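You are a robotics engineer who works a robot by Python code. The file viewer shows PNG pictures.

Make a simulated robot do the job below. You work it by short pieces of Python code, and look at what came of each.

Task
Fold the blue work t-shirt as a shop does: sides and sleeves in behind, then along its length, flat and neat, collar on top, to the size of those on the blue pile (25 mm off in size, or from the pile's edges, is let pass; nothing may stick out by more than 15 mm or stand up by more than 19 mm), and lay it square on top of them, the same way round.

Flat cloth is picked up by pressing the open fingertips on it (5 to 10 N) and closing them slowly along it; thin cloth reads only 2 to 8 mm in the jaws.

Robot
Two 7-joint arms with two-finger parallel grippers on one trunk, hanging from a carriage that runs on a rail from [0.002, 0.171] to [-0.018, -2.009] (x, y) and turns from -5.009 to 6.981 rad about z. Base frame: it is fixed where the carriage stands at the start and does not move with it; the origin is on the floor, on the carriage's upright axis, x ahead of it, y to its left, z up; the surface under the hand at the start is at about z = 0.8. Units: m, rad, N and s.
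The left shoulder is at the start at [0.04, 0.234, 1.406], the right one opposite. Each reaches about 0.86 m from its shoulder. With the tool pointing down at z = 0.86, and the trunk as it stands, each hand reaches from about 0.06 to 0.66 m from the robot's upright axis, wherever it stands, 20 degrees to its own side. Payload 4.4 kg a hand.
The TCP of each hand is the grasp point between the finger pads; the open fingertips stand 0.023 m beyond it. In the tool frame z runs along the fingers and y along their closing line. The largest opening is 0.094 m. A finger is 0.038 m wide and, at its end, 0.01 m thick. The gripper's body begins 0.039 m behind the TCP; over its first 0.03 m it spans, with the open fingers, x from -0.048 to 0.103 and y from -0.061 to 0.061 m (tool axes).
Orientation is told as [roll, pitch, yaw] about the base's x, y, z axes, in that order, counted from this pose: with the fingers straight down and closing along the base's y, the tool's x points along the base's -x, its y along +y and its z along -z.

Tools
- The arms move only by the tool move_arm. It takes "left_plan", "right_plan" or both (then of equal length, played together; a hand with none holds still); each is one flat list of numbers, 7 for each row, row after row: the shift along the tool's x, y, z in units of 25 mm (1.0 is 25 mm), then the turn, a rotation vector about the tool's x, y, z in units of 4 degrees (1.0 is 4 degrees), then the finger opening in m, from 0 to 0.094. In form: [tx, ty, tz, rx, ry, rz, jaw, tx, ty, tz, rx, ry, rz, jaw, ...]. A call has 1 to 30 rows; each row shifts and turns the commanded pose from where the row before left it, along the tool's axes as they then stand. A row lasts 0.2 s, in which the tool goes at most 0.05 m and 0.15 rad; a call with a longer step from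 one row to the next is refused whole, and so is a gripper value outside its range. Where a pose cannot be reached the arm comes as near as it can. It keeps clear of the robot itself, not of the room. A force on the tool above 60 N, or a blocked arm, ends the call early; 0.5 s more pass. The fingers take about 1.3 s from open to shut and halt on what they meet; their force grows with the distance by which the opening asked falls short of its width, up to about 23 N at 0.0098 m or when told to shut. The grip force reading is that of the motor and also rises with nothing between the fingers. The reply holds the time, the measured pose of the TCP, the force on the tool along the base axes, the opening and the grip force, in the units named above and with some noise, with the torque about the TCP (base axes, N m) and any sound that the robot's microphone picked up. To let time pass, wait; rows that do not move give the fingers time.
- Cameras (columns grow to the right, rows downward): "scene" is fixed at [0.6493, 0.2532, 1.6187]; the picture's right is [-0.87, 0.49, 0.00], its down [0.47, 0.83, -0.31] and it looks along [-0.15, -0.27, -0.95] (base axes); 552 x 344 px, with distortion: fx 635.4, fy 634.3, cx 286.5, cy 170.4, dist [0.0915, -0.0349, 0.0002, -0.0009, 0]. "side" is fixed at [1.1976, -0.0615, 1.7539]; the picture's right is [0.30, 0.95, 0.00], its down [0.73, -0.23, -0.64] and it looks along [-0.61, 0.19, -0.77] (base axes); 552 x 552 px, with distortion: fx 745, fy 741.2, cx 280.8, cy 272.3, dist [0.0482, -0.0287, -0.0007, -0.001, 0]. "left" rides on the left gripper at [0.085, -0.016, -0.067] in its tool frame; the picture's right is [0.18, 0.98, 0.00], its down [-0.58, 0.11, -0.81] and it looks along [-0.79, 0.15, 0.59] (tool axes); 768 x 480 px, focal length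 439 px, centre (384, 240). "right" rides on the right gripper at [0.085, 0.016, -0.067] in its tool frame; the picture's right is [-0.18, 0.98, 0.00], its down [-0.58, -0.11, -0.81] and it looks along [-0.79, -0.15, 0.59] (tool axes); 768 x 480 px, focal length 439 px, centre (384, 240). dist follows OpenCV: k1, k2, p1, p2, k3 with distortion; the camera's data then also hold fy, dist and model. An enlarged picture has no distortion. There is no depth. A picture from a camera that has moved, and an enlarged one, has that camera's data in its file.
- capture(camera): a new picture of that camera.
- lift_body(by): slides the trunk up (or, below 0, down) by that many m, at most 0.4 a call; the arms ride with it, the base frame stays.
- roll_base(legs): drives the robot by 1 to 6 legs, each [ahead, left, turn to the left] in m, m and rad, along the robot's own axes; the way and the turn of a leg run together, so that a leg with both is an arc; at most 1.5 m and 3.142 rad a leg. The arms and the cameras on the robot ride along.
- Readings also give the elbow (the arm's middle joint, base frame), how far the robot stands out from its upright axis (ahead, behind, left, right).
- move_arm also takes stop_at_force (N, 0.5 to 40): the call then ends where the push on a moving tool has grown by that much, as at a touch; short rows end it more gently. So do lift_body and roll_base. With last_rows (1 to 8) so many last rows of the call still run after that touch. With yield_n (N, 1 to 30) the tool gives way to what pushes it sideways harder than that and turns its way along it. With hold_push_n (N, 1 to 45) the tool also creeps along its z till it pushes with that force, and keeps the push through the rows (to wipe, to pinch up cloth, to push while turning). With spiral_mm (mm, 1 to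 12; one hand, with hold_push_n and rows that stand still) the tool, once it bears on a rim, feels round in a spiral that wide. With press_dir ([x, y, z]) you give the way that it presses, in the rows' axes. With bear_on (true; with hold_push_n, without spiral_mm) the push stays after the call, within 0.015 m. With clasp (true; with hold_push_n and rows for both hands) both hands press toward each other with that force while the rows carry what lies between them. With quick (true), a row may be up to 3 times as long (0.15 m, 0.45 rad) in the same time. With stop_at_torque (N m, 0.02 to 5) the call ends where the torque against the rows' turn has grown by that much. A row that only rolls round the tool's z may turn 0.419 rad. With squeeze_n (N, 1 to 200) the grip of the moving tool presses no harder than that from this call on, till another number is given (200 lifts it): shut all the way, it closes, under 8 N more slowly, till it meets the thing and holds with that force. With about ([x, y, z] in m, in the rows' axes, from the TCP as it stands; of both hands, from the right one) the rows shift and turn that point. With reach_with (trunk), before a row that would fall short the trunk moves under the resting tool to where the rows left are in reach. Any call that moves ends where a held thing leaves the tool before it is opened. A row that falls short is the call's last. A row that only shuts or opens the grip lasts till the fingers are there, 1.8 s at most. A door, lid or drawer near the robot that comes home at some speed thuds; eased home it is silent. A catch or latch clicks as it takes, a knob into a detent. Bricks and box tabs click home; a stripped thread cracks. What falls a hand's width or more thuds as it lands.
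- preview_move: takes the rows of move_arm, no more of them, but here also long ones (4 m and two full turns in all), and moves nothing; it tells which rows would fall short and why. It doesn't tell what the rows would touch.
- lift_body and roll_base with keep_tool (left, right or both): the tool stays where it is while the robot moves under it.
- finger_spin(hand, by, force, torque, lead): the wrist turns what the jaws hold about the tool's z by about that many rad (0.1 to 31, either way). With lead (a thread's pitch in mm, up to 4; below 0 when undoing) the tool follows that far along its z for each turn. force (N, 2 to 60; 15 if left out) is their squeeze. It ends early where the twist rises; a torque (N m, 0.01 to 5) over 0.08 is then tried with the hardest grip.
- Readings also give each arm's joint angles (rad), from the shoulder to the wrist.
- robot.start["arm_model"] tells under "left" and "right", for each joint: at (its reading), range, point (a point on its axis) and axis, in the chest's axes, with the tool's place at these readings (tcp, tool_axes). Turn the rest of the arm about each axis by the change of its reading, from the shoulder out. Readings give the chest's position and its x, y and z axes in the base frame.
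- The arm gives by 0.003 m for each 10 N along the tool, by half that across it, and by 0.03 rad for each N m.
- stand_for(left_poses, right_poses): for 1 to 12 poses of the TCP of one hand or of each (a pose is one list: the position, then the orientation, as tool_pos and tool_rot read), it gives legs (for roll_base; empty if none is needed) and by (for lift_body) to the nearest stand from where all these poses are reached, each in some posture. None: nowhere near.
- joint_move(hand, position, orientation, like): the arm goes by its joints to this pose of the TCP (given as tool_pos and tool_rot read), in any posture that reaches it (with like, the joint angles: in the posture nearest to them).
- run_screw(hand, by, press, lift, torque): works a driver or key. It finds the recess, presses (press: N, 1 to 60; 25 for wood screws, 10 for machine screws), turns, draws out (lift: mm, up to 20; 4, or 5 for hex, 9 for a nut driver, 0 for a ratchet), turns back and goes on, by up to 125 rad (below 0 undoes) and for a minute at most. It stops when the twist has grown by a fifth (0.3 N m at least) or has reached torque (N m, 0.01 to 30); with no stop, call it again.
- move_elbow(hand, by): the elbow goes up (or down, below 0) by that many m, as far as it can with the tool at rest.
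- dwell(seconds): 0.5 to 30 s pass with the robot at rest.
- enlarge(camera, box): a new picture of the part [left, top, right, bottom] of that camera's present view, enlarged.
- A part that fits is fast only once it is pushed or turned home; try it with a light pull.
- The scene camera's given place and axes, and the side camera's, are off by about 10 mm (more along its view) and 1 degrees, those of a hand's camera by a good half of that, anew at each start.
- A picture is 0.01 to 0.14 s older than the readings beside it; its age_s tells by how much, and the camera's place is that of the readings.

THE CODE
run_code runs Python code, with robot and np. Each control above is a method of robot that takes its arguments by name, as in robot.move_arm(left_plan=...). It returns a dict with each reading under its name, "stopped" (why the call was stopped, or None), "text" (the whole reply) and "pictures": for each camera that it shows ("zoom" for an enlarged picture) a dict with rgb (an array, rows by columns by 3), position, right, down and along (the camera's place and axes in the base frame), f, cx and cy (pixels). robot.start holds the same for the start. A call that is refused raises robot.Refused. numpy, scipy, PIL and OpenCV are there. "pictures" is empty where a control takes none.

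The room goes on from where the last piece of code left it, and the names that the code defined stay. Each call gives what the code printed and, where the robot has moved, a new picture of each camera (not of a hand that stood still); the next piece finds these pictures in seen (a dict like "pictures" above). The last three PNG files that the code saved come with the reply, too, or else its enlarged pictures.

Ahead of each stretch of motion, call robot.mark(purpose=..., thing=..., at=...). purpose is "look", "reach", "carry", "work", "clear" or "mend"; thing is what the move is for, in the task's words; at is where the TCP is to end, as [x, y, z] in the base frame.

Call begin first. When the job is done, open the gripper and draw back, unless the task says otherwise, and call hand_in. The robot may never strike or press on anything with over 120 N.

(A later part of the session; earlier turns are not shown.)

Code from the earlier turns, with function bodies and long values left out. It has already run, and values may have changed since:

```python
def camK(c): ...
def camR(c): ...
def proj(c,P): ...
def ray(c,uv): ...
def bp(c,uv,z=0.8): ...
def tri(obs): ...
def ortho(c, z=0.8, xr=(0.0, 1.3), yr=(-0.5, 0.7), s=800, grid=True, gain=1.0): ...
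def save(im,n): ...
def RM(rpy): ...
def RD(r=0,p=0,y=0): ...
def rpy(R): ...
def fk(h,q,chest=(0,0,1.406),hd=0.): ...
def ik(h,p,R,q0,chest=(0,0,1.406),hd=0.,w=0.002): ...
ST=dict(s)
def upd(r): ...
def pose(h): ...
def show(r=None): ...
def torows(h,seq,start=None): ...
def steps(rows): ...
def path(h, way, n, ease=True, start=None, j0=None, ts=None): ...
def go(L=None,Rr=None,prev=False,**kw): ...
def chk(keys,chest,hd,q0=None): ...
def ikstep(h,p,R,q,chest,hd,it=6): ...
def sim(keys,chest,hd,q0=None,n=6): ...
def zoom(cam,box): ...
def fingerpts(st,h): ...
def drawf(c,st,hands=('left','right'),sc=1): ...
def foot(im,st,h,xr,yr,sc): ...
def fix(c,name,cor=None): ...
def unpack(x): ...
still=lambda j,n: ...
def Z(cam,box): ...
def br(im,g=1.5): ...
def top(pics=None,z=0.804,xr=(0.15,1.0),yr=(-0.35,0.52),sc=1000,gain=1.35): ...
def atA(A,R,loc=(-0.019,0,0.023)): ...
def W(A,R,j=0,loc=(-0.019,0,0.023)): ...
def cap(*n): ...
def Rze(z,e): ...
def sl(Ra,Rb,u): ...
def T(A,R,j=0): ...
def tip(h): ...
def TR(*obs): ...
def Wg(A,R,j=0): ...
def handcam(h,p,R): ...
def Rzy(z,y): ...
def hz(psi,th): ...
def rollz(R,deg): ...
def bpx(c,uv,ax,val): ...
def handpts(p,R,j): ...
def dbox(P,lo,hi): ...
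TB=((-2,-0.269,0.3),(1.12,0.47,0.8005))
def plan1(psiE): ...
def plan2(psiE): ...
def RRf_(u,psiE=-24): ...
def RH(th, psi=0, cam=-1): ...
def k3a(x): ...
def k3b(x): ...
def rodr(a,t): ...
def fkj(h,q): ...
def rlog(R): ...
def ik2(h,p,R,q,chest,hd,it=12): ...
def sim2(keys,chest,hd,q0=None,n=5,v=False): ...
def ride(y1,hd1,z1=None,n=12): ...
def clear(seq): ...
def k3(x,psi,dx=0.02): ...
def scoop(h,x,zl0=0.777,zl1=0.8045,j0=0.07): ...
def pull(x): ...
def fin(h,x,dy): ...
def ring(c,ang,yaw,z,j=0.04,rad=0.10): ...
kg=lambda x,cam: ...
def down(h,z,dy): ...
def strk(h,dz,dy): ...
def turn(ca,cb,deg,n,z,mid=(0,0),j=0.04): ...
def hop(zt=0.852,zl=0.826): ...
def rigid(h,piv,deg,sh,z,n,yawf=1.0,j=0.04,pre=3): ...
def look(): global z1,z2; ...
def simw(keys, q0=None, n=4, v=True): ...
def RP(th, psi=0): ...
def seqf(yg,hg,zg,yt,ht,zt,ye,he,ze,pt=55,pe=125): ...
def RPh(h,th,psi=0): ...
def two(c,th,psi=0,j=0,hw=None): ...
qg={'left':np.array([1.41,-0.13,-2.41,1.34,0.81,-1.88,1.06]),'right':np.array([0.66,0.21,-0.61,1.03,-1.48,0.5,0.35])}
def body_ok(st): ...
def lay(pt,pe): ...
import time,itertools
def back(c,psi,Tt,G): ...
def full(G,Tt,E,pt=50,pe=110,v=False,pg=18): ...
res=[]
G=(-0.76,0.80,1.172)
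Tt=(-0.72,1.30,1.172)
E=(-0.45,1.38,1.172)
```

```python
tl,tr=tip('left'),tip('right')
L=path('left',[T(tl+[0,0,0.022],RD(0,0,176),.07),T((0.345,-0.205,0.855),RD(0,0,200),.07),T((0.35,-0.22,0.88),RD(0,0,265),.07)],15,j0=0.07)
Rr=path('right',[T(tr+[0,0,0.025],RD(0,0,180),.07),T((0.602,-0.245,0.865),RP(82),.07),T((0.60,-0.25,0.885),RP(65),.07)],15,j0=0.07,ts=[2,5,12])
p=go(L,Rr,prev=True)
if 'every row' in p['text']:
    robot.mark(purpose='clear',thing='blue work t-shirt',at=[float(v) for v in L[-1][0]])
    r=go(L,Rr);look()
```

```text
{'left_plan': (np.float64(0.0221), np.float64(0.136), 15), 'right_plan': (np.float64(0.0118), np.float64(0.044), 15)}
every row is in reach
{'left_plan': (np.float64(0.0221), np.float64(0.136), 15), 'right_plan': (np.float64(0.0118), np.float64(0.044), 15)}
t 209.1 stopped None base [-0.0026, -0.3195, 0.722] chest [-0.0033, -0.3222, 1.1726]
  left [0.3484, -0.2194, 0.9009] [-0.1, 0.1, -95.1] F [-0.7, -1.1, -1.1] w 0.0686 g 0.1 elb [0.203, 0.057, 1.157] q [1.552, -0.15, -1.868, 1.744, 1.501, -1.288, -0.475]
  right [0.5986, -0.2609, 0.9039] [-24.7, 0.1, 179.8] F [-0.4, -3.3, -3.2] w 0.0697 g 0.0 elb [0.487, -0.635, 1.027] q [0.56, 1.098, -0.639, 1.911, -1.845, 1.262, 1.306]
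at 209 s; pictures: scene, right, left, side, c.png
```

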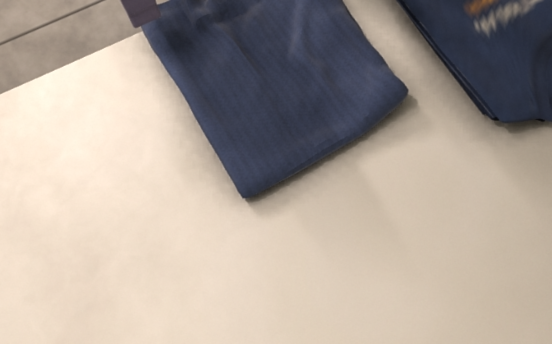

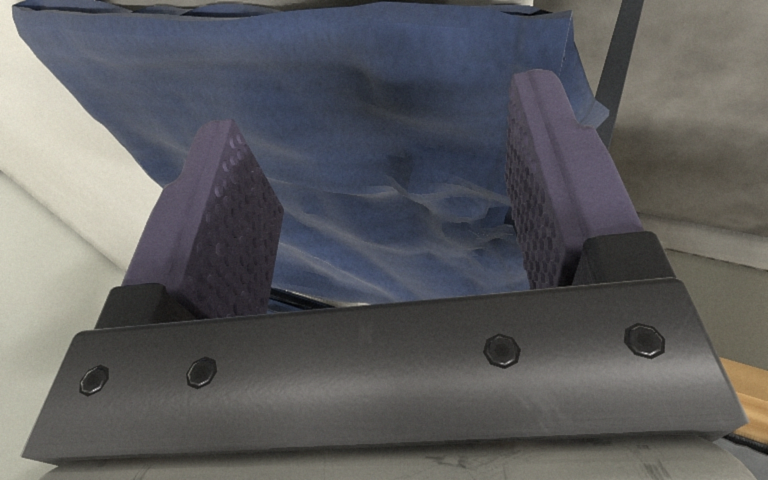

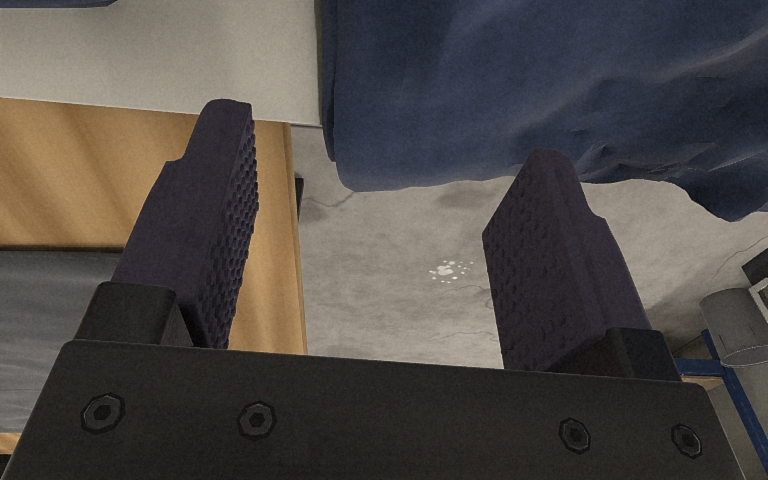

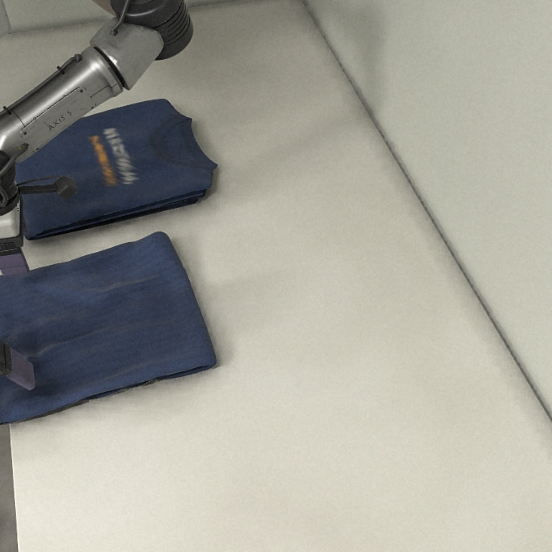

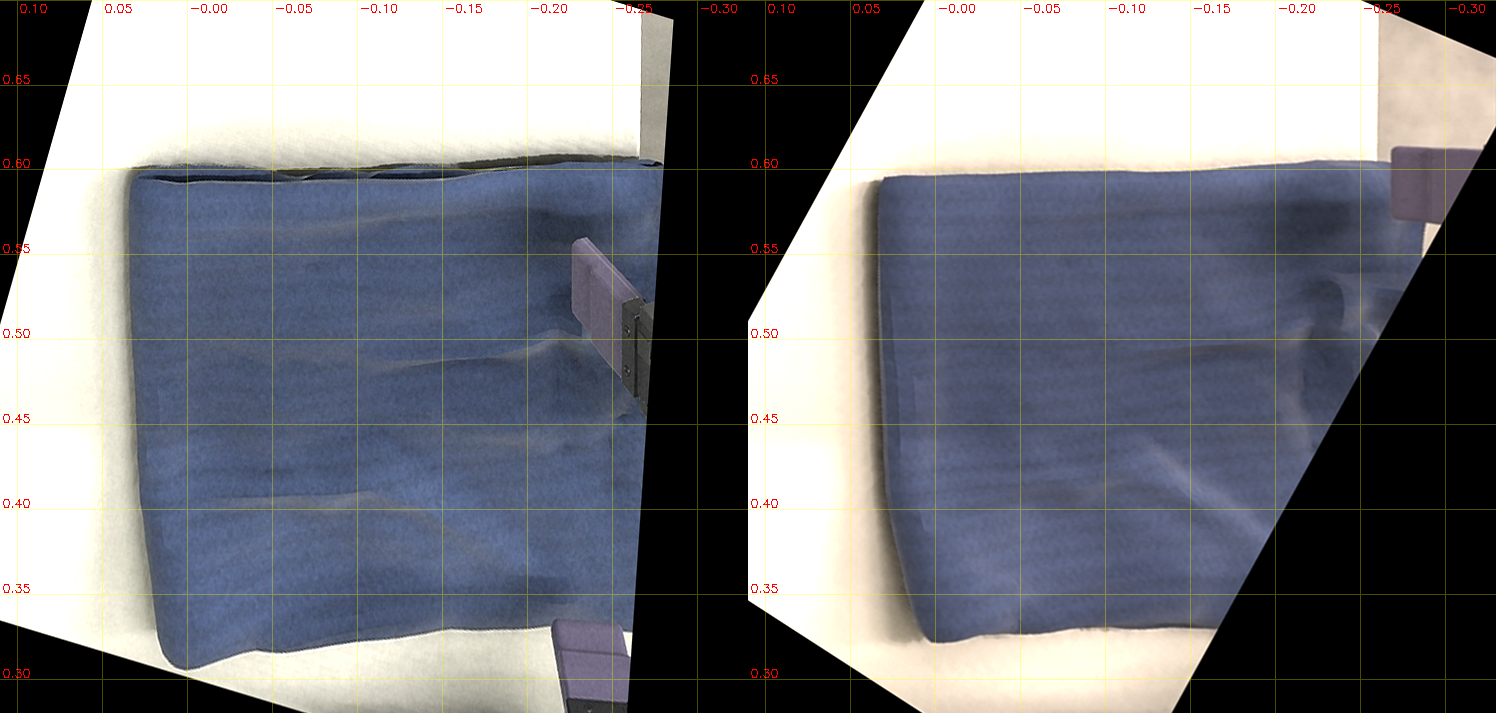

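```python
a=Z('left',[300,40,768,260]);b=Z('right',[350,0,680,300]);c=Z('scene',[130,0,300,70])
save(br(a['rgb'],2.3),'a.png');save(br(b['rgb'],1.7),'b.png')
cl=fix(seen['left'],'left');cr=fix(seen['right'],'right')
save(np.hstack([ortho(c_,0.815,(0.30,0.64),(-0.34,-0.14),2500,gain=g) for c_,g in ((cl,2.4),(cr,1.6))]),'c.png')
```

```text
at 209 s; pictures: a.png, b.png, c.png
```

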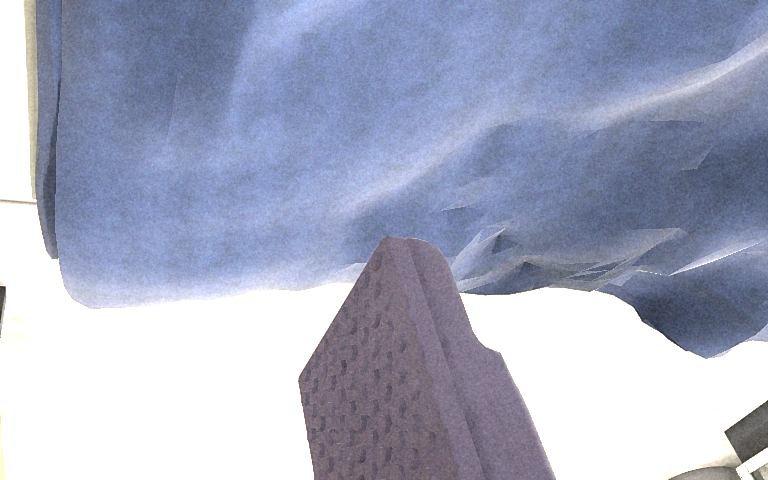

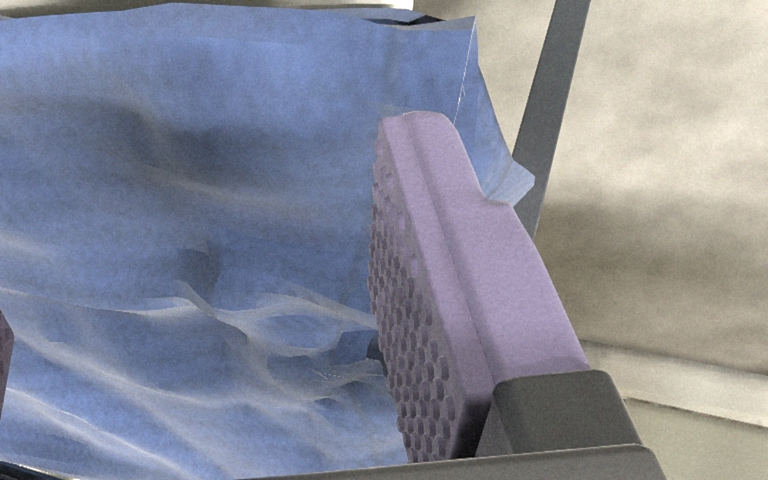

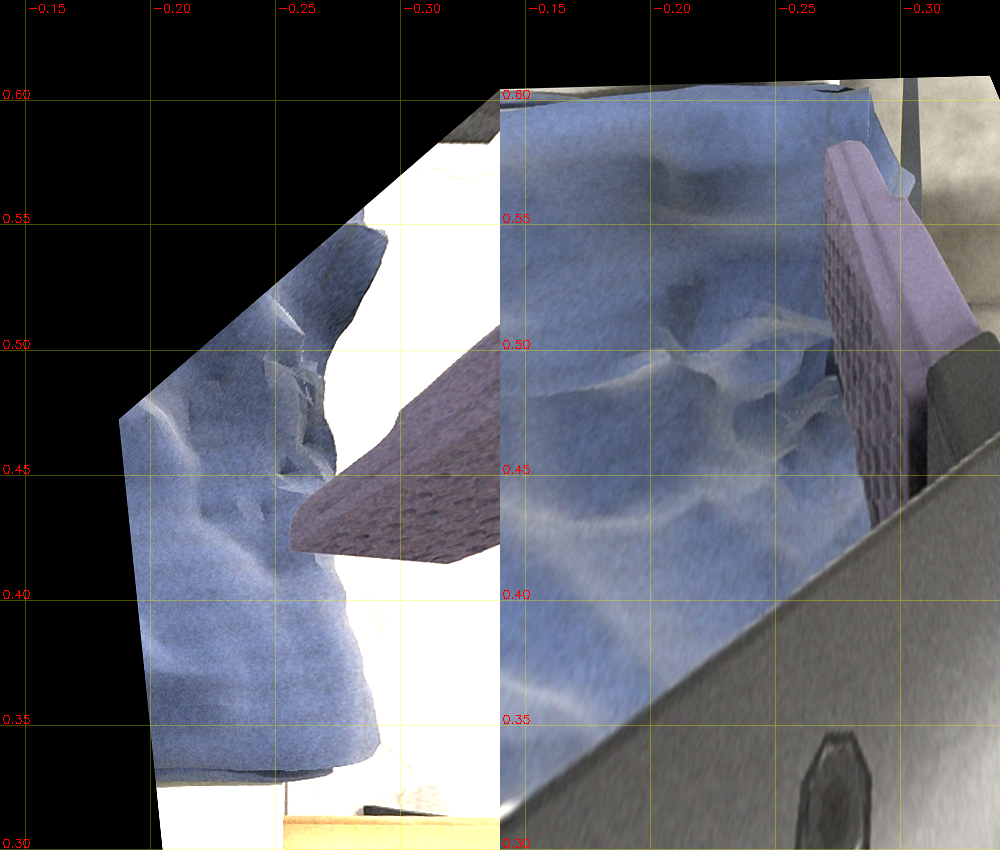

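```python
c=Z('scene',[130,0,240,55]);save(br(c['rgb'],1.9),'a.png')
d=Z('right',[520,0,640,140]);save(br(d['rgb'],1.7),'b.png')
print(cl['position'],cr['position'])
```

```text
[ 0.34089785 -0.13277535  0.9633475 ] [ 0.68307139 -0.30507551  0.96033187]
at 209 s; pictures: a.png, b.png
```

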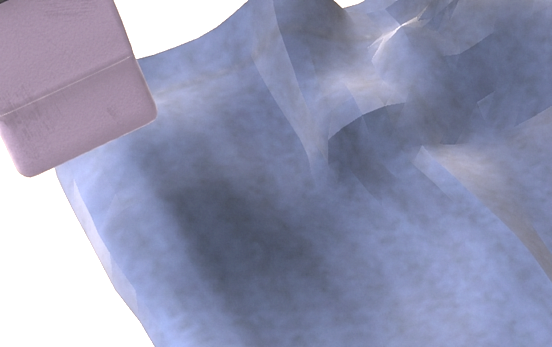

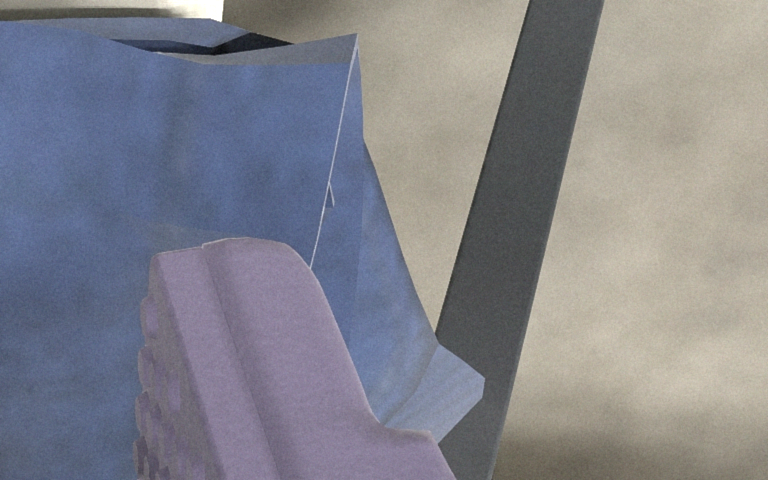

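```python
R65=RP(65)
a=path('right',[T((0.586,-0.205,0.85),R65,.07),T((0.583,-0.196,0.8285),R65,.07)],8,j0=0.07)
b=path('right',[T((0.582,-0.210,0.8285),R65,.07)],4,j0=0.07,start=a[-1][:2])
c=path('right',[T((0.582,-0.211,0.85),R65,.07),T((0.585,-0.235,0.885),RP(60),.07)],6,j0=0.07,start=b[-1][:2])
Rr=a+[a[-1]]+b+[b[-1]]+c
print(clear(Rr))
p=go(None,Rr,prev=True)
if 'every row' in p['text']:
    robot.mark(purpose='work',thing='blue work t-shirt',at=[float(v) for v in b[-1][0]])
    r=go(None,Rr);look()
    pp=cap('left','right');cl=fix(pp['left'],'left');cr=fix(pp['right'],'right')
    save(np.hstack([ortho(c_,0.815,(0.30,0.64),(-0.34,-0.14),2500,gain=g) for c_,g in ((cl,2.4),(cr,1.6))]),'a.png')
```

```text
table: finger 0.009 body 0.062 | pile 0.257 | wall 0.627 | board 0.249 rows [ 7  7 11  7 12]
{'right_plan': (np.float64(0.013), np.float64(0.027), 20)}
every row is in reach
{'right_plan': (np.float64(0.013), np.float64(0.027), 20)}
t 213.7 stopped None base [-0.0026, -0.3195, 0.722] chest [-0.0033, -0.3221, 1.1726]
  left [0.3483, -0.2193, 0.9009] [-0.1, 0.1, -95.0] F [1.0, 0.7, -0.8] w 0.0686 g 0.1 elb [0.203, 0.057, 1.157] q [1.552, -0.15, -1.868, 1.745, 1.501, -1.288, -0.473]
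  right [0.5844, -0.2459, 0.9053] [-30.1, -0.1, -179.8] F [0.6, -2.0, -1.7] w 0.0697 g 0.0 elb [0.483, -0.637, 1.02] q [0.517, 1.086, -0.611, 1.95, -1.847, 1.178, 1.319]
at 214 s; pictures: scene, right, side, c.png, a.png
```

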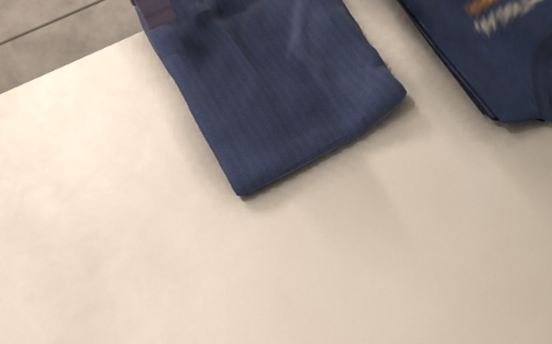

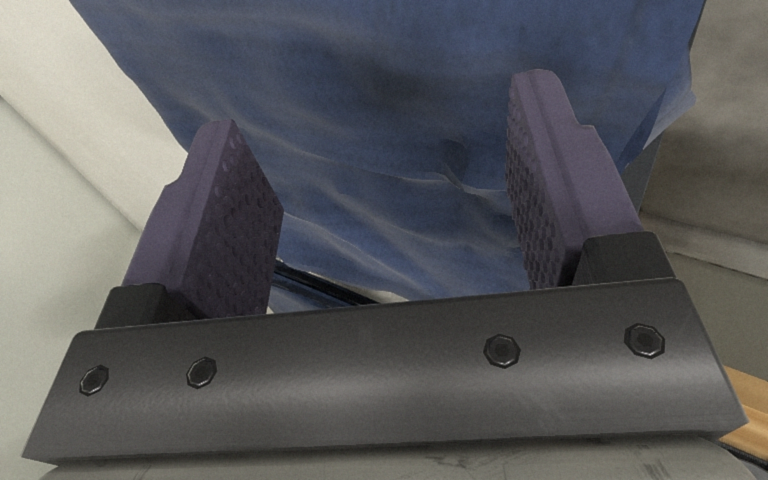

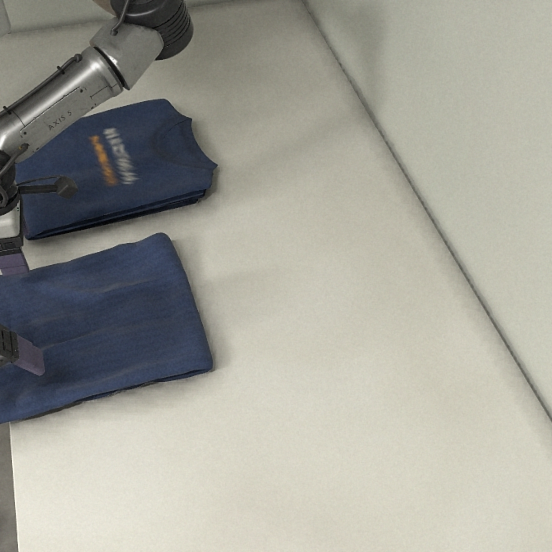

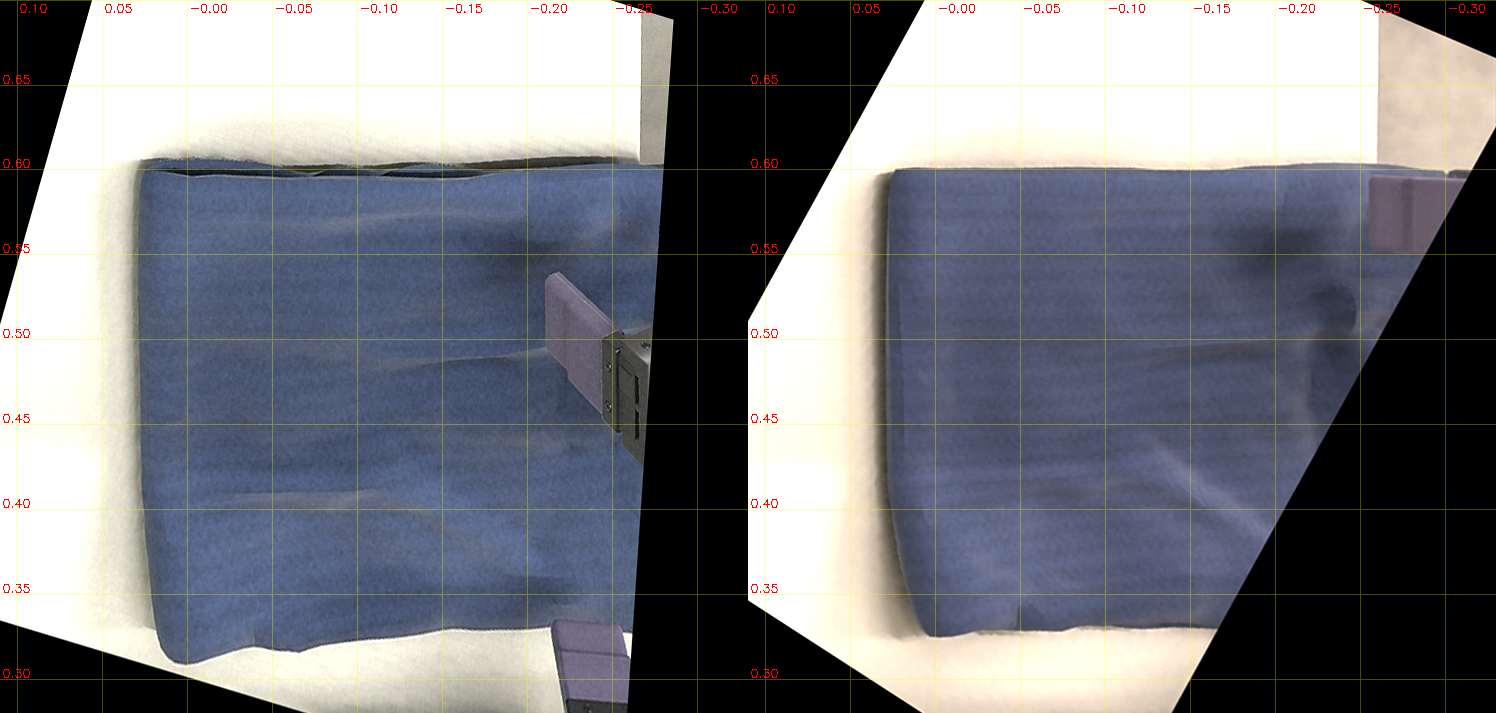

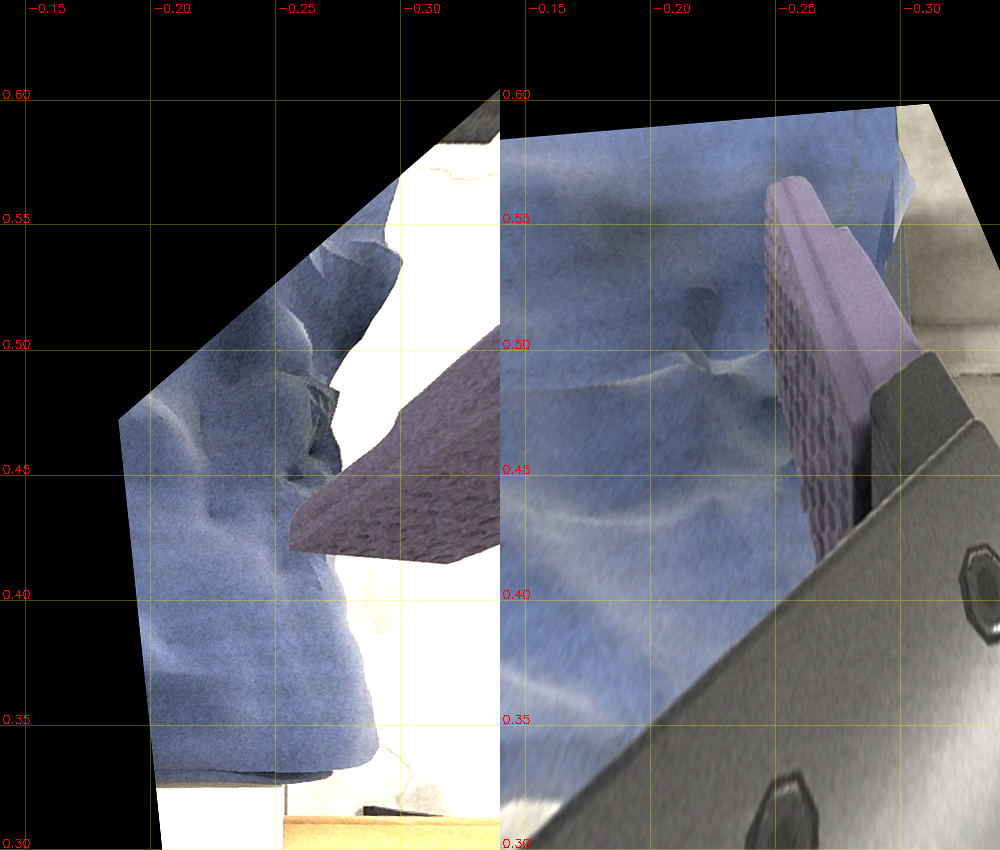

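```python
G=(-0.755,0.79,1.172)
ride(G[0],G[1])
def leg(y1,hd1):
    x0,y0,h0=ST['robot x, y, heading'];d=y1-ST['chest position'][1];a=hd1-h0;hm=h0+a/2
    k=1 if abs(a)<1e-3 else (a/2)/np.sin(a/2)
    v=np.array([d*0.02/2.18,d])*k
    return [float(v[0]*np.cos(hm)+v[1]*np.sin(hm)),float(-v[0]*np.sin(hm)+v[1]*np.cos(hm)),float(a)]
lg=leg(G[0],G[1]);print(lg)
robot.mark(purpose='reach',thing='blue work t-shirt',at=[0.568,-0.293,0.815])
r=upd(robot.roll_base(legs=[lg]));show(r)
```

```text
left table: finger 0.077 body 0.139 | pile 0.044 | wall 0.586 | board 0.113 rows [0 0 0 0 7] elbow: table 0.280 pile 0.239 wall 0.338 end [ 0.344 -0.628  0.901]
right table: finger 0.063 body 0.120 | pile 0.279 | wall 0.668 | board 0.270 rows [ 0  0  0  0 11] elbow: table 0.352 pile 0.413 wall 1.033 end [ 0.581 -0.639  0.905]
[-0.29992401780269307, -0.31230754394390897, 0.06800000000000006]
t 216.7 stopped None base [-0.0103, -0.7522, 0.786] chest [-0.0068, -0.7552, 1.1726]
  left [0.337, -0.6289, 0.9009] [-0.1, 0.1, -91.1] F [0.7, 0.7, 1.3] w 0.0686 g 0.1 elb [0.173, -0.362, 1.157] q [1.552, -0.152, -1.868, 1.745, 1.501, -1.288, -0.473]
  right [0.5744, -0.6391, 0.9047] [-30.0, -0.1, -175.9] F [0.4, -3.3, -3.4] w 0.0697 g 0.1 elb [0.499, -1.035, 1.019] q [0.517, 1.086, -0.611, 1.948, -1.847, 1.176, 1.318]
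at 217 s; pictures: scene, right, left, side
```

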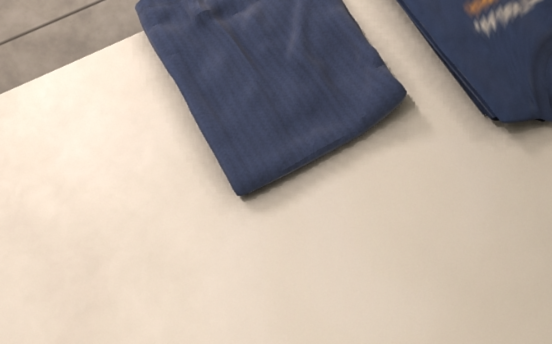

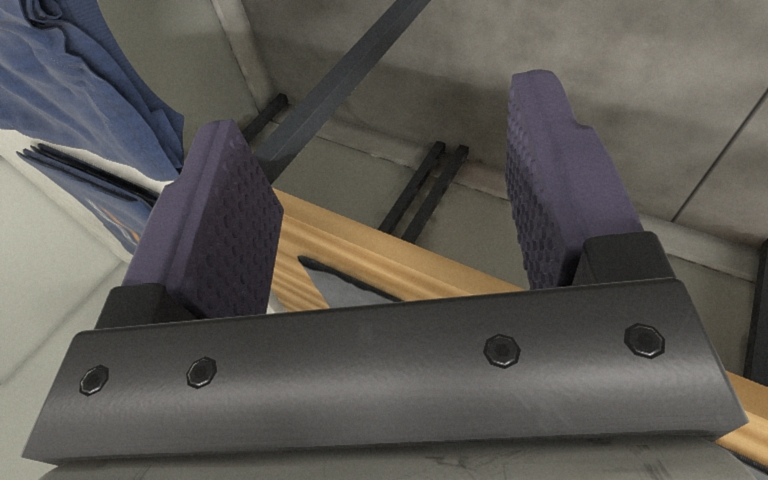

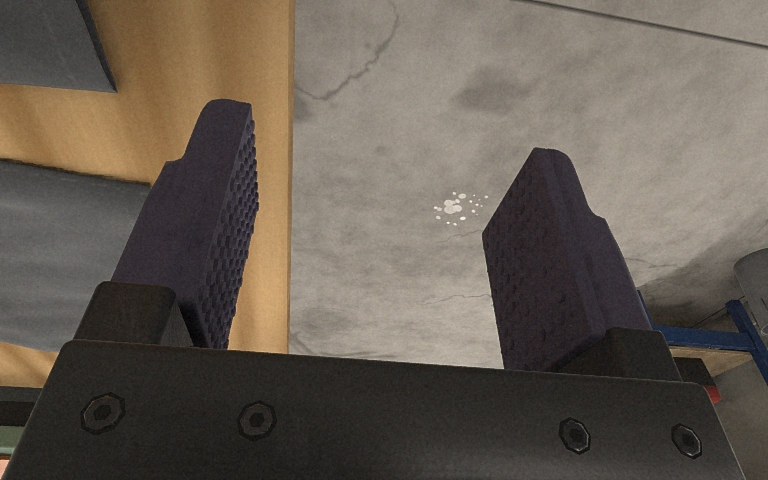

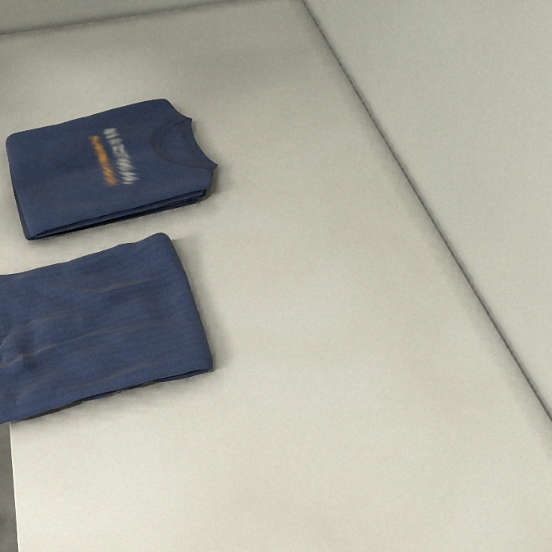

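```python
XL,XR=0.363,0.569;PG=18
nG=np.array([0,np.sin(np.radians(PG)),np.cos(np.radians(PG))])
def low(h,x,y,zl,j,th=None):
    th=th or PG;n_=np.array([0,np.sin(np.radians(th)),np.cos(np.radians(th))])
    return T(np.array([x,y,zl])+n_*j/2,RPh(h,th),j)
Le=low('left',XL,-0.352,0.768,0.085);Re=low('right',XR,-0.352,0.768,0.085)
Rl0=pose('left')[1];Rr0=pose('right')[1]
L=path('left',[T((0.365,-0.50,0.865),sl(Rl0,Le[1],0.55),.08),T((0.365,-0.40,0.828),sl(Rl0,Le[1],0.9),.085),Le],21,j0=0.07)
Rr=path('right',[T((0.573,-0.50,0.865),sl(Rr0,Re[1],0.55),.08),T((0.57,-0.40,0.828),sl(Rr0,Re[1],0.9),.085),Re],21,j0=0.07)
print(clear(L),clear(Rr),sep='\n')
print('min x of left hand',min(np.r_[handpts(*q)][:,0].min() for q in L).round(3))
o,sc=sim2({'left':L[2::4]+[L[-1]],'right':Rr[2::4]+[Rr[-1]]},ST['chest position'],ST['robot x, y, heading'][2],v=True)
p=go(L,Rr,prev=True)
```

```text
table: finger 0.075 body 0.131 | pile 0.114 | wall 0.795 | board 0.028 rows [20 20 20 20 20]
table: finger 0.075 body 0.131 | pile 0.286 | wall 0.795 | board 0.213 rows [20 20 20 20 20]
min x of left hand 0.237
  l [ 0.343 -0.611  0.9  ] [ 0.09  0.11 -0.99] err 0.000 max 0.000 margin 0.27 q [ 1.55 -0.13 -1.88  1.78  1.36 -1.34 -0.27] elb [ 0.17 -0.36  1.16]
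  l [ 0.352 -0.572  0.895] [ 0.22  0.33 -0.92] err 0.000 max 0.000 margin 0.28 q [ 1.55 -0.13 -1.93  1.81  1.13 -1.47  0.07] elb [ 0.17 -0.36  1.16]
  l [ 0.359 -0.519  0.883] [ 0.27  0.6  -0.75] err 0.000 max 0.000 margin 0.27 q [ 1.53 -0.14 -2.02  1.77  0.93 -1.67  0.41] elb [ 0.17 -0.36  1.14]
  l [ 0.362 -0.466  0.86 ] [ 0.19  0.82 -0.54] err 0.000 max 0.000 margin 0.21 q [ 1.51 -0.19 -2.18  1.63  0.86 -1.8   0.75] elb [ 0.18 -0.38  1.13]
  l [ 0.363 -0.402  0.83 ] [ 0.06  0.93 -0.37] err 0.000 max 0.000 margin 0.17 q [ 1.45 -0.22 -2.33  1.42  0.85 -1.84  0.97] elb [ 0.18 -0.38  1.11]
  l [ 0.363 -0.361  0.816] [ 0.    0.95 -0.31] err 0.000 max 0.000 margin 0.17 q [ 1.4  -0.18 -2.34  1.31  0.79 -1.84  0.99] elb [ 0.17 -0.37  1.09]
  r [ 0.574 -0.612  0.901] [-0.04  0.58 -0.82] err 0.000 max 0.000 margin 0.60 q [ 0.52  1.02 -0.61  1.91 -1.87  1.11  1.31] elb [ 0.5  -1.02  1.  ]
  r [ 0.574 -0.559  0.89 ] [-0.03  0.71 -0.7 ] err 0.000 max 0.000 margin 0.69 q [ 0.52  0.89 -0.61  1.83 -1.92  0.96  1.27] elb [ 0.49 -0.99  0.97]
  r [ 0.573 -0.494  0.87 ] [-0.02  0.84 -0.55] err 0.000 max 0.000 margin 0.84 q [ 0.52  0.72 -0.61  1.68 -1.94  0.78  1.17] elb [ 0.47 -0.94  0.93]
  r [ 0.57 -0.43  0.84] [-0.01  0.92 -0.4 ] err 0.000 max 0.000 margin 0.94 q [ 0.54  0.54 -0.62  1.46 -1.85  0.59  0.94] elb [ 0.45 -0.88  0.9 ]
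  r [ 0.569 -0.379  0.821] [-0.    0.94 -0.33] err 0.000 max 0.000 margin 0.79 q [ 0.59  0.39 -0.62  1.25 -1.72  0.52  0.71] elb [ 0.43 -0.83  0.89]
  r [ 0.569 -0.361  0.816] [ 0.    0.95 -0.31] err 0.000 max 0.000 margin 0.74 q [ 0.61  0.34 -0.61  1.17 -1.66  0.5   0.61] elb [ 0.42 -0.81  0.89]
{'left_plan': (np.float64(0.0229), np.float64(0.116), 21), 'right_plan': (np.float64(0.0181), np.float64(0.053), 21)}
every row is in reach
at 217 s; pictures: scene, side
```

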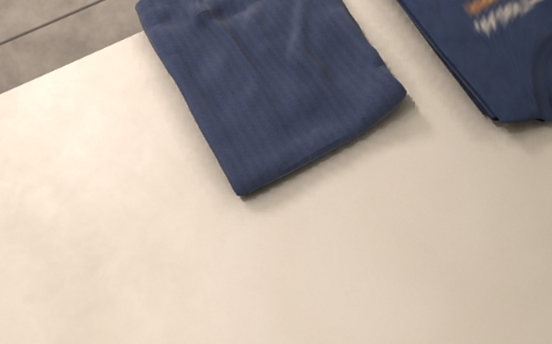

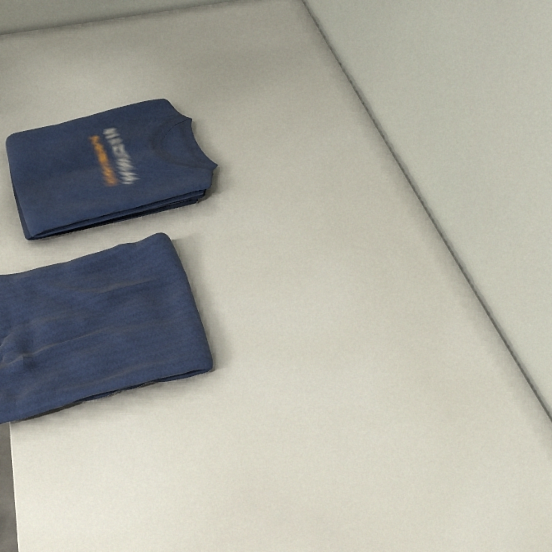

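```python
robot.mark(purpose='reach',thing='blue work t-shirt',at=[XR,-0.293,0.815])
r=go(L,Rr)
```

```text
{'left_plan': (np.float64(0.0229), np.float64(0.116), 21), 'right_plan': (np.float64(0.0181), np.float64(0.053), 21)}
t 221.4 stopped None base [-0.0103, -0.7525, 0.786] chest [-0.007, -0.7551, 1.1719]
  left [0.3625, -0.3605, 0.8154] [72.0, 0.2, -0.1] F [-1.9, -2.6, 1.0] w 0.0855 g 0.0 elb [0.167, -0.372, 1.085] q [1.389, -0.176, -2.325, 1.304, 0.771, -1.85, 0.976]
  right [0.568, -0.3606, 0.8158] [-72.3, 0.0, 179.8] F [0.3, -6.5, -3.8] w 0.0837 g 0.1 elb [0.424, -0.808, 0.892] q [0.607, 0.344, -0.604, 1.183, -1.674, 0.497, 0.621]
at 221 s; pictures: scene, right, left, side
```

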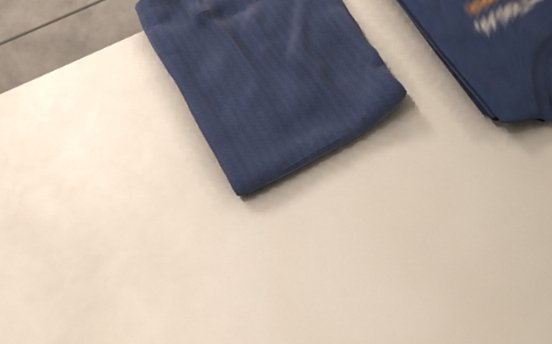

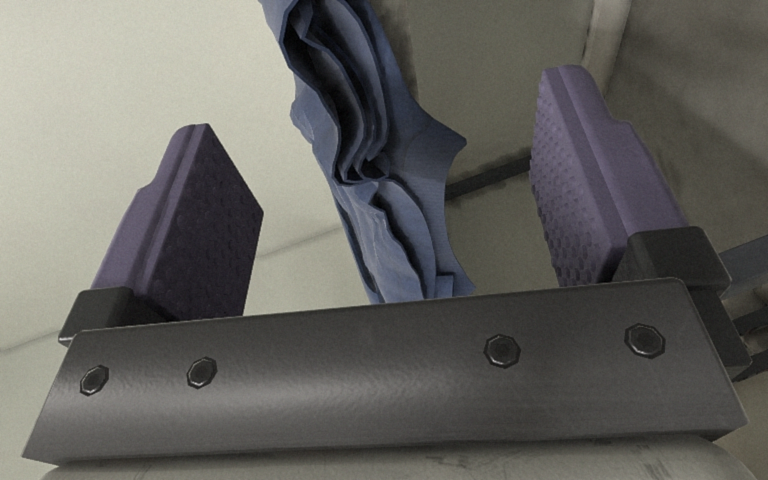

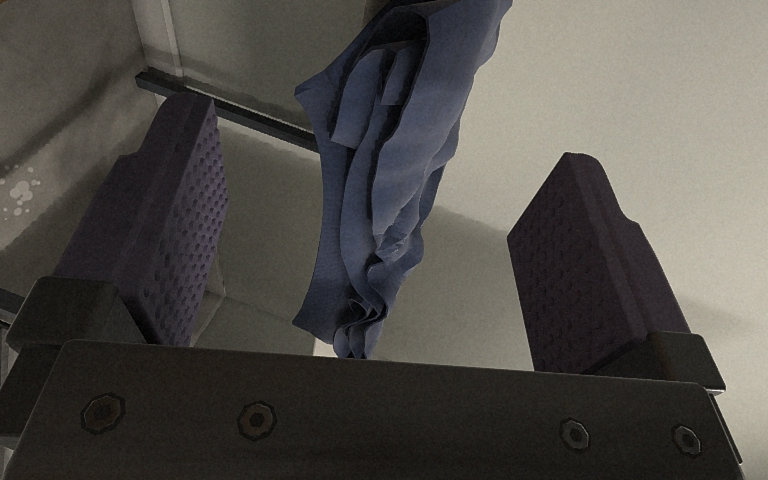

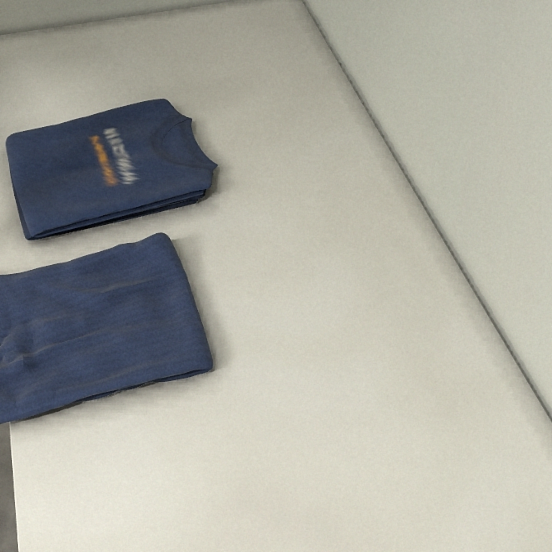

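```python
a=Z('left',[230,0,560,370]);b=Z('right',[220,0,550,320])
save(br(a['rgb'],2.0),'a.png');save(br(b['rgb'],1.6),'b.png')
cl=fix(seen['left'],'left');cr=fix(seen['right'],'right')
print('neck -x',TR((cl,(294,93)),(cr,(477,290))))
print('neck +x',TR((cl,(293,322)),(cr,(467,143))))
print('tangle',TR((cl,(385,255)),(cr,(372,200))))
```

```text
neck -x ([0.3818, -0.2928, 0.7618], [[-0.4, -0.0], [-0.2, -0.0]])
neck +x ([0.5349, -0.3112, 0.7729], [[-1.3, 0.0], [-2.1, 0.1]])
tangle ([0.4835, -0.2745, 0.8121], [[-1.8, -0.6], [-2.0, 0.6]])
at 221 s; pictures: a.png, b.png
```

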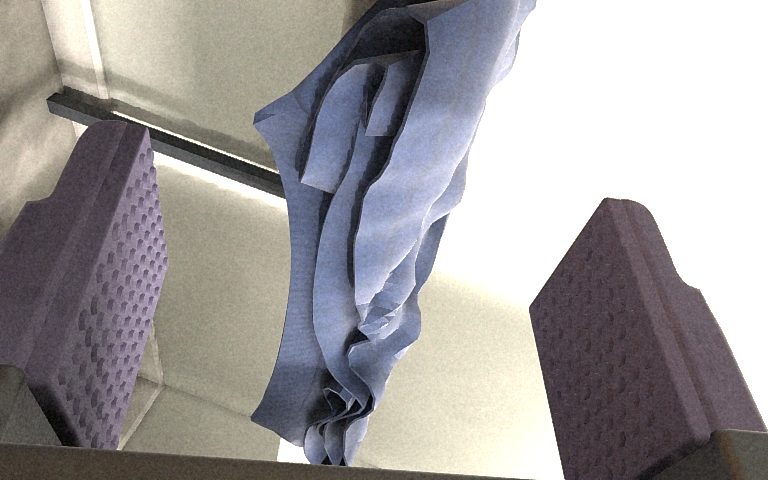

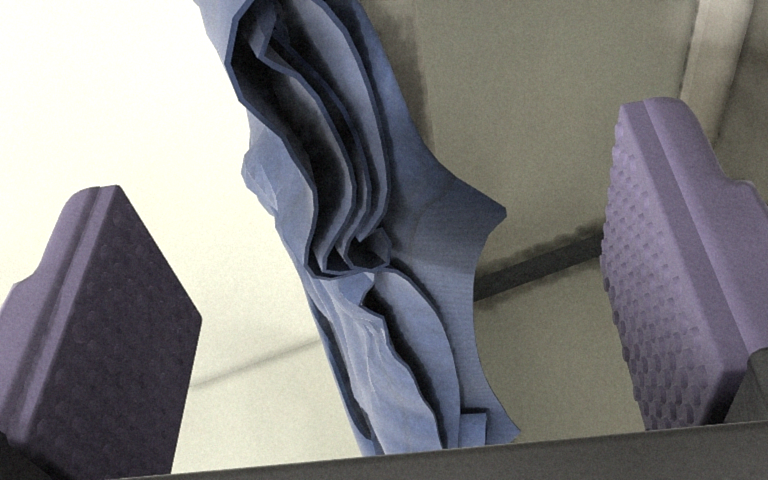

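```python
XL,XR=0.358,0.570
def scoop2(h,x,y0,z0):
    J=0.094
    q=path(h,[low(h,x,-0.315,z0+0.003,J),low(h,x,y0,z0,J)],8,j0=0.085)
    q+=path(h,[low(h,x,(y0-0.2735)/2-0.002,(z0+0.772)/2-0.002,J),low(h,x,-0.2735,0.772,J)],4,start=q[-1][:2],j0=J,ease=False)
    js=[0.082,0.070,0.058,0.046,0.034,0.022,0.010,0,0,0,0]; lag=[0.090,0.079,0.067,0.055,0.043,0.031,0.02,0.012,0.011,0.011,0.011]
    for j,w in zip(js,lag):
        u=min(1,(J-w)/(J-0.02));k=low(h,x,-0.2735+0.0023*u,0.772+(0.8045-0.772)*u**0.8,w);q.append((k[0],k[1],j))
    return q,[0.094]*12+lag
L,wl=scoop2('left',XL,-0.258,0.749);Rr,wr=scoop2('right',XR,-0.266,0.760)
TB0=TB;TB=((-2,-0.269,0.7755),(1.12,0.47,0.8005))
for q,w in((L,wl),(Rr,wr)): print(clear([(a,b,c) for (a,b,_),c in zip(q,w)]))
TB=TB0
for (p_,R_,j),w in zip(L,wl): print((p_+R_[:,2]*0.023-nG*w/2).round(4),(p_+R_[:,2]*0.023+nG*w/2).round(3),j)
p=go(L,Rr,prev=True)
```

```text
table: finger 0.003 body 0.039 | pile 0.059 | wall 0.698 | board 0.019 rows [17  7  7  7  7]
table: finger 0.003 body 0.047 | pile 0.253 | wall 0.706 | board 0.212 rows [17  7  7  7  0]
[ 0.3612 -0.3453  0.7604] [ 0.361 -0.316  0.85 ] 0.08687235120612861
[ 0.3595 -0.3346  0.7564] [ 0.36  -0.306  0.846] 0.08943468673766657
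[ 0.3582 -0.3214  0.7529] [ 0.358 -0.292  0.842] 0.09252511340905606
[ 0.358  -0.3067  0.7513] [ 0.358 -0.278  0.841] 0.094
[ 0.358  -0.2919  0.7501] [ 0.358 -0.263  0.84 ] 0.094
[ 0.358  -0.2781  0.7494] [ 0.358 -0.249  0.839] 0.094
[ 0.358  -0.2665  0.7491] [ 0.358 -0.237  0.838] 0.094
[ 0.358 -0.258  0.749] [ 0.358 -0.229  0.838] 0.094
[ 0.358  -0.2637  0.7536] [ 0.358 -0.235  0.843] 0.094
[ 0.358  -0.268   0.7589] [ 0.358 -0.239  0.848] 0.094
[ 0.358  -0.2713  0.765 ] [ 0.358 -0.242  0.854] 0.094
[ 0.358  -0.2735  0.772 ] [ 0.358 -0.244  0.861] 0.094
[ 0.358  -0.2734  0.7751] [ 0.358 -0.246  0.861] 0.082
[ 0.358  -0.273   0.7811] [ 0.358 -0.249  0.856] 0.07
[ 0.358  -0.2727  0.7865] [ 0.358 -0.252  0.85 ] 0.058
[ 0.358  -0.2723  0.7915] [ 0.358 -0.255  0.844] 0.046
[ 0.358  -0.2719  0.7961] [ 0.358 -0.259  0.837] 0.034
[ 0.358  -0.2715  0.8006] [ 0.358 -0.262  0.83 ] 0.022
[ 0.358  -0.2712  0.8045] [ 0.358 -0.265  0.824] 0.01
[ 0.358  -0.2712  0.8045] [ 0.358 -0.267  0.816] 0
[ 0.358  -0.2712  0.8045] [ 0.358 -0.268  0.815] 0
[ 0.358  -0.2712  0.8045] [ 0.358 -0.268  0.815] 0
[ 0.358  -0.2712  0.8045] [ 0.358 -0.268  0.815] 0
{'left_plan': (np.float64(0.0149), np.float64(0.002), 23), 'right_plan': (np.float64(0.0135), np.float64(0.002), 23)}
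every row is in reach
at 221 s; pictures: scene, side
```

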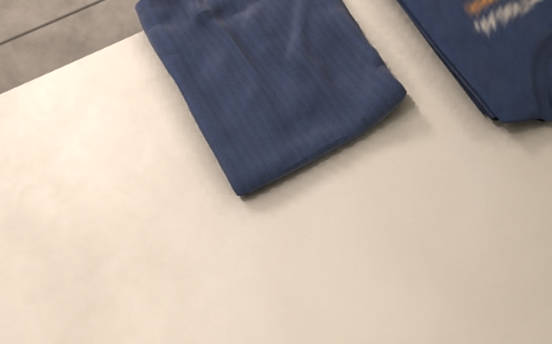

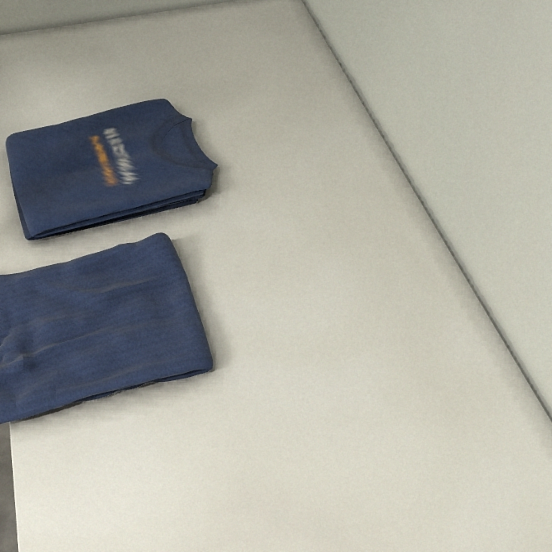

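```python
robot.mark(purpose='reach',thing='blue work t-shirt',at=[float(v) for v in Rr[-1][0]])
kl=low('left',XL,-0.272,0.795,0.046);kr=low('right',XR,-0.272,0.795,0.046)
r=go(L[:16]+[kl],Rr[:16]+[kr])
```

```text
{'left_plan': (np.float64(0.0149), np.float64(0.002), 17), 'right_plan': (np.float64(0.0135), np.float64(0.002), 17)}
t 225.2 stopped None base [-0.0103, -0.7525, 0.786] chest [-0.0069, -0.7553, 1.1722]
  left [0.358, -0.2874, 0.8234] [72.0, -0.4, 0.2] F [-2.0, -1.8, 2.0] w 0.0463 g 0.0 elb [0.133, -0.326, 1.081] q [1.375, -0.021, -2.239, 1.288, 0.611, -1.789, 0.864]
  right [0.5703, -0.2868, 0.8239] [-71.8, -0.2, -179.7] F [1.0, -5.8, -3.5] w 0.0463 g 0.1 elb [0.415, -0.723, 0.925] q [0.777, 0.164, -0.602, 0.86, -1.588, 0.517, 0.447]
at 225 s; pictures: scene, right, left, side
```

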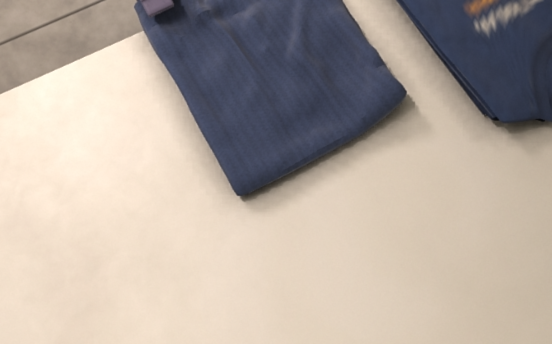

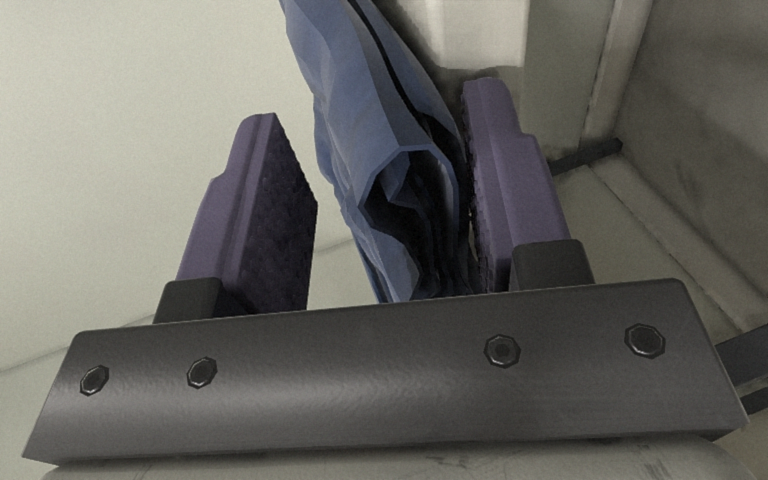

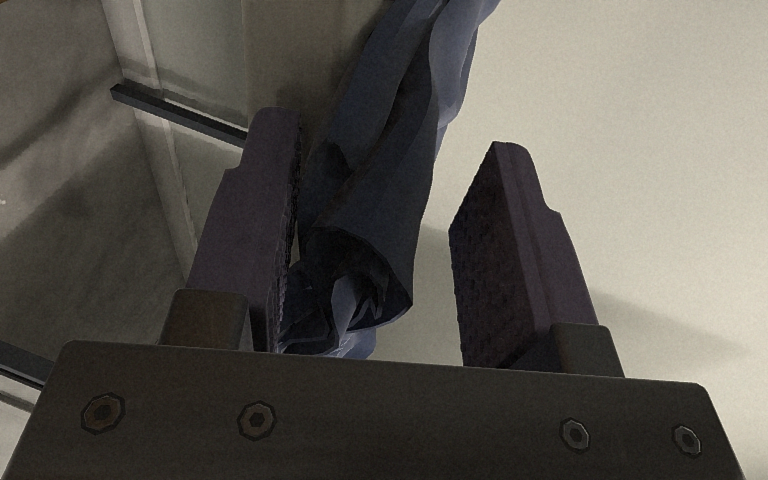

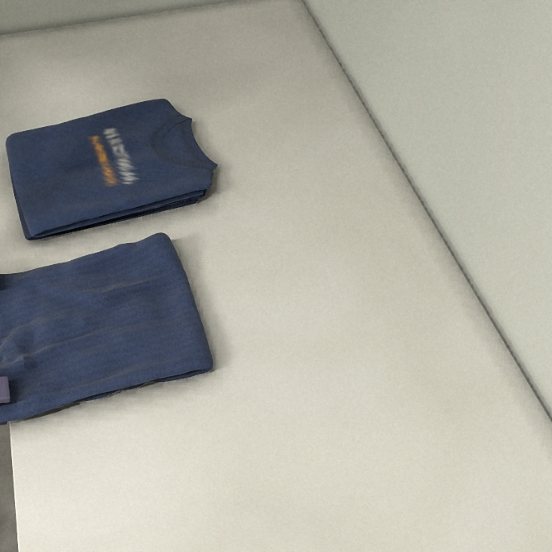

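```python
a=Z('left',[220,90,520,360]);b=Z('right',[280,60,560,310])
save(br(a['rgb'],3.0),'a.png');save(br(b['rgb'],2.2),'b.png')
```

```text
at 225 s; pictures: a.png, b.png
```

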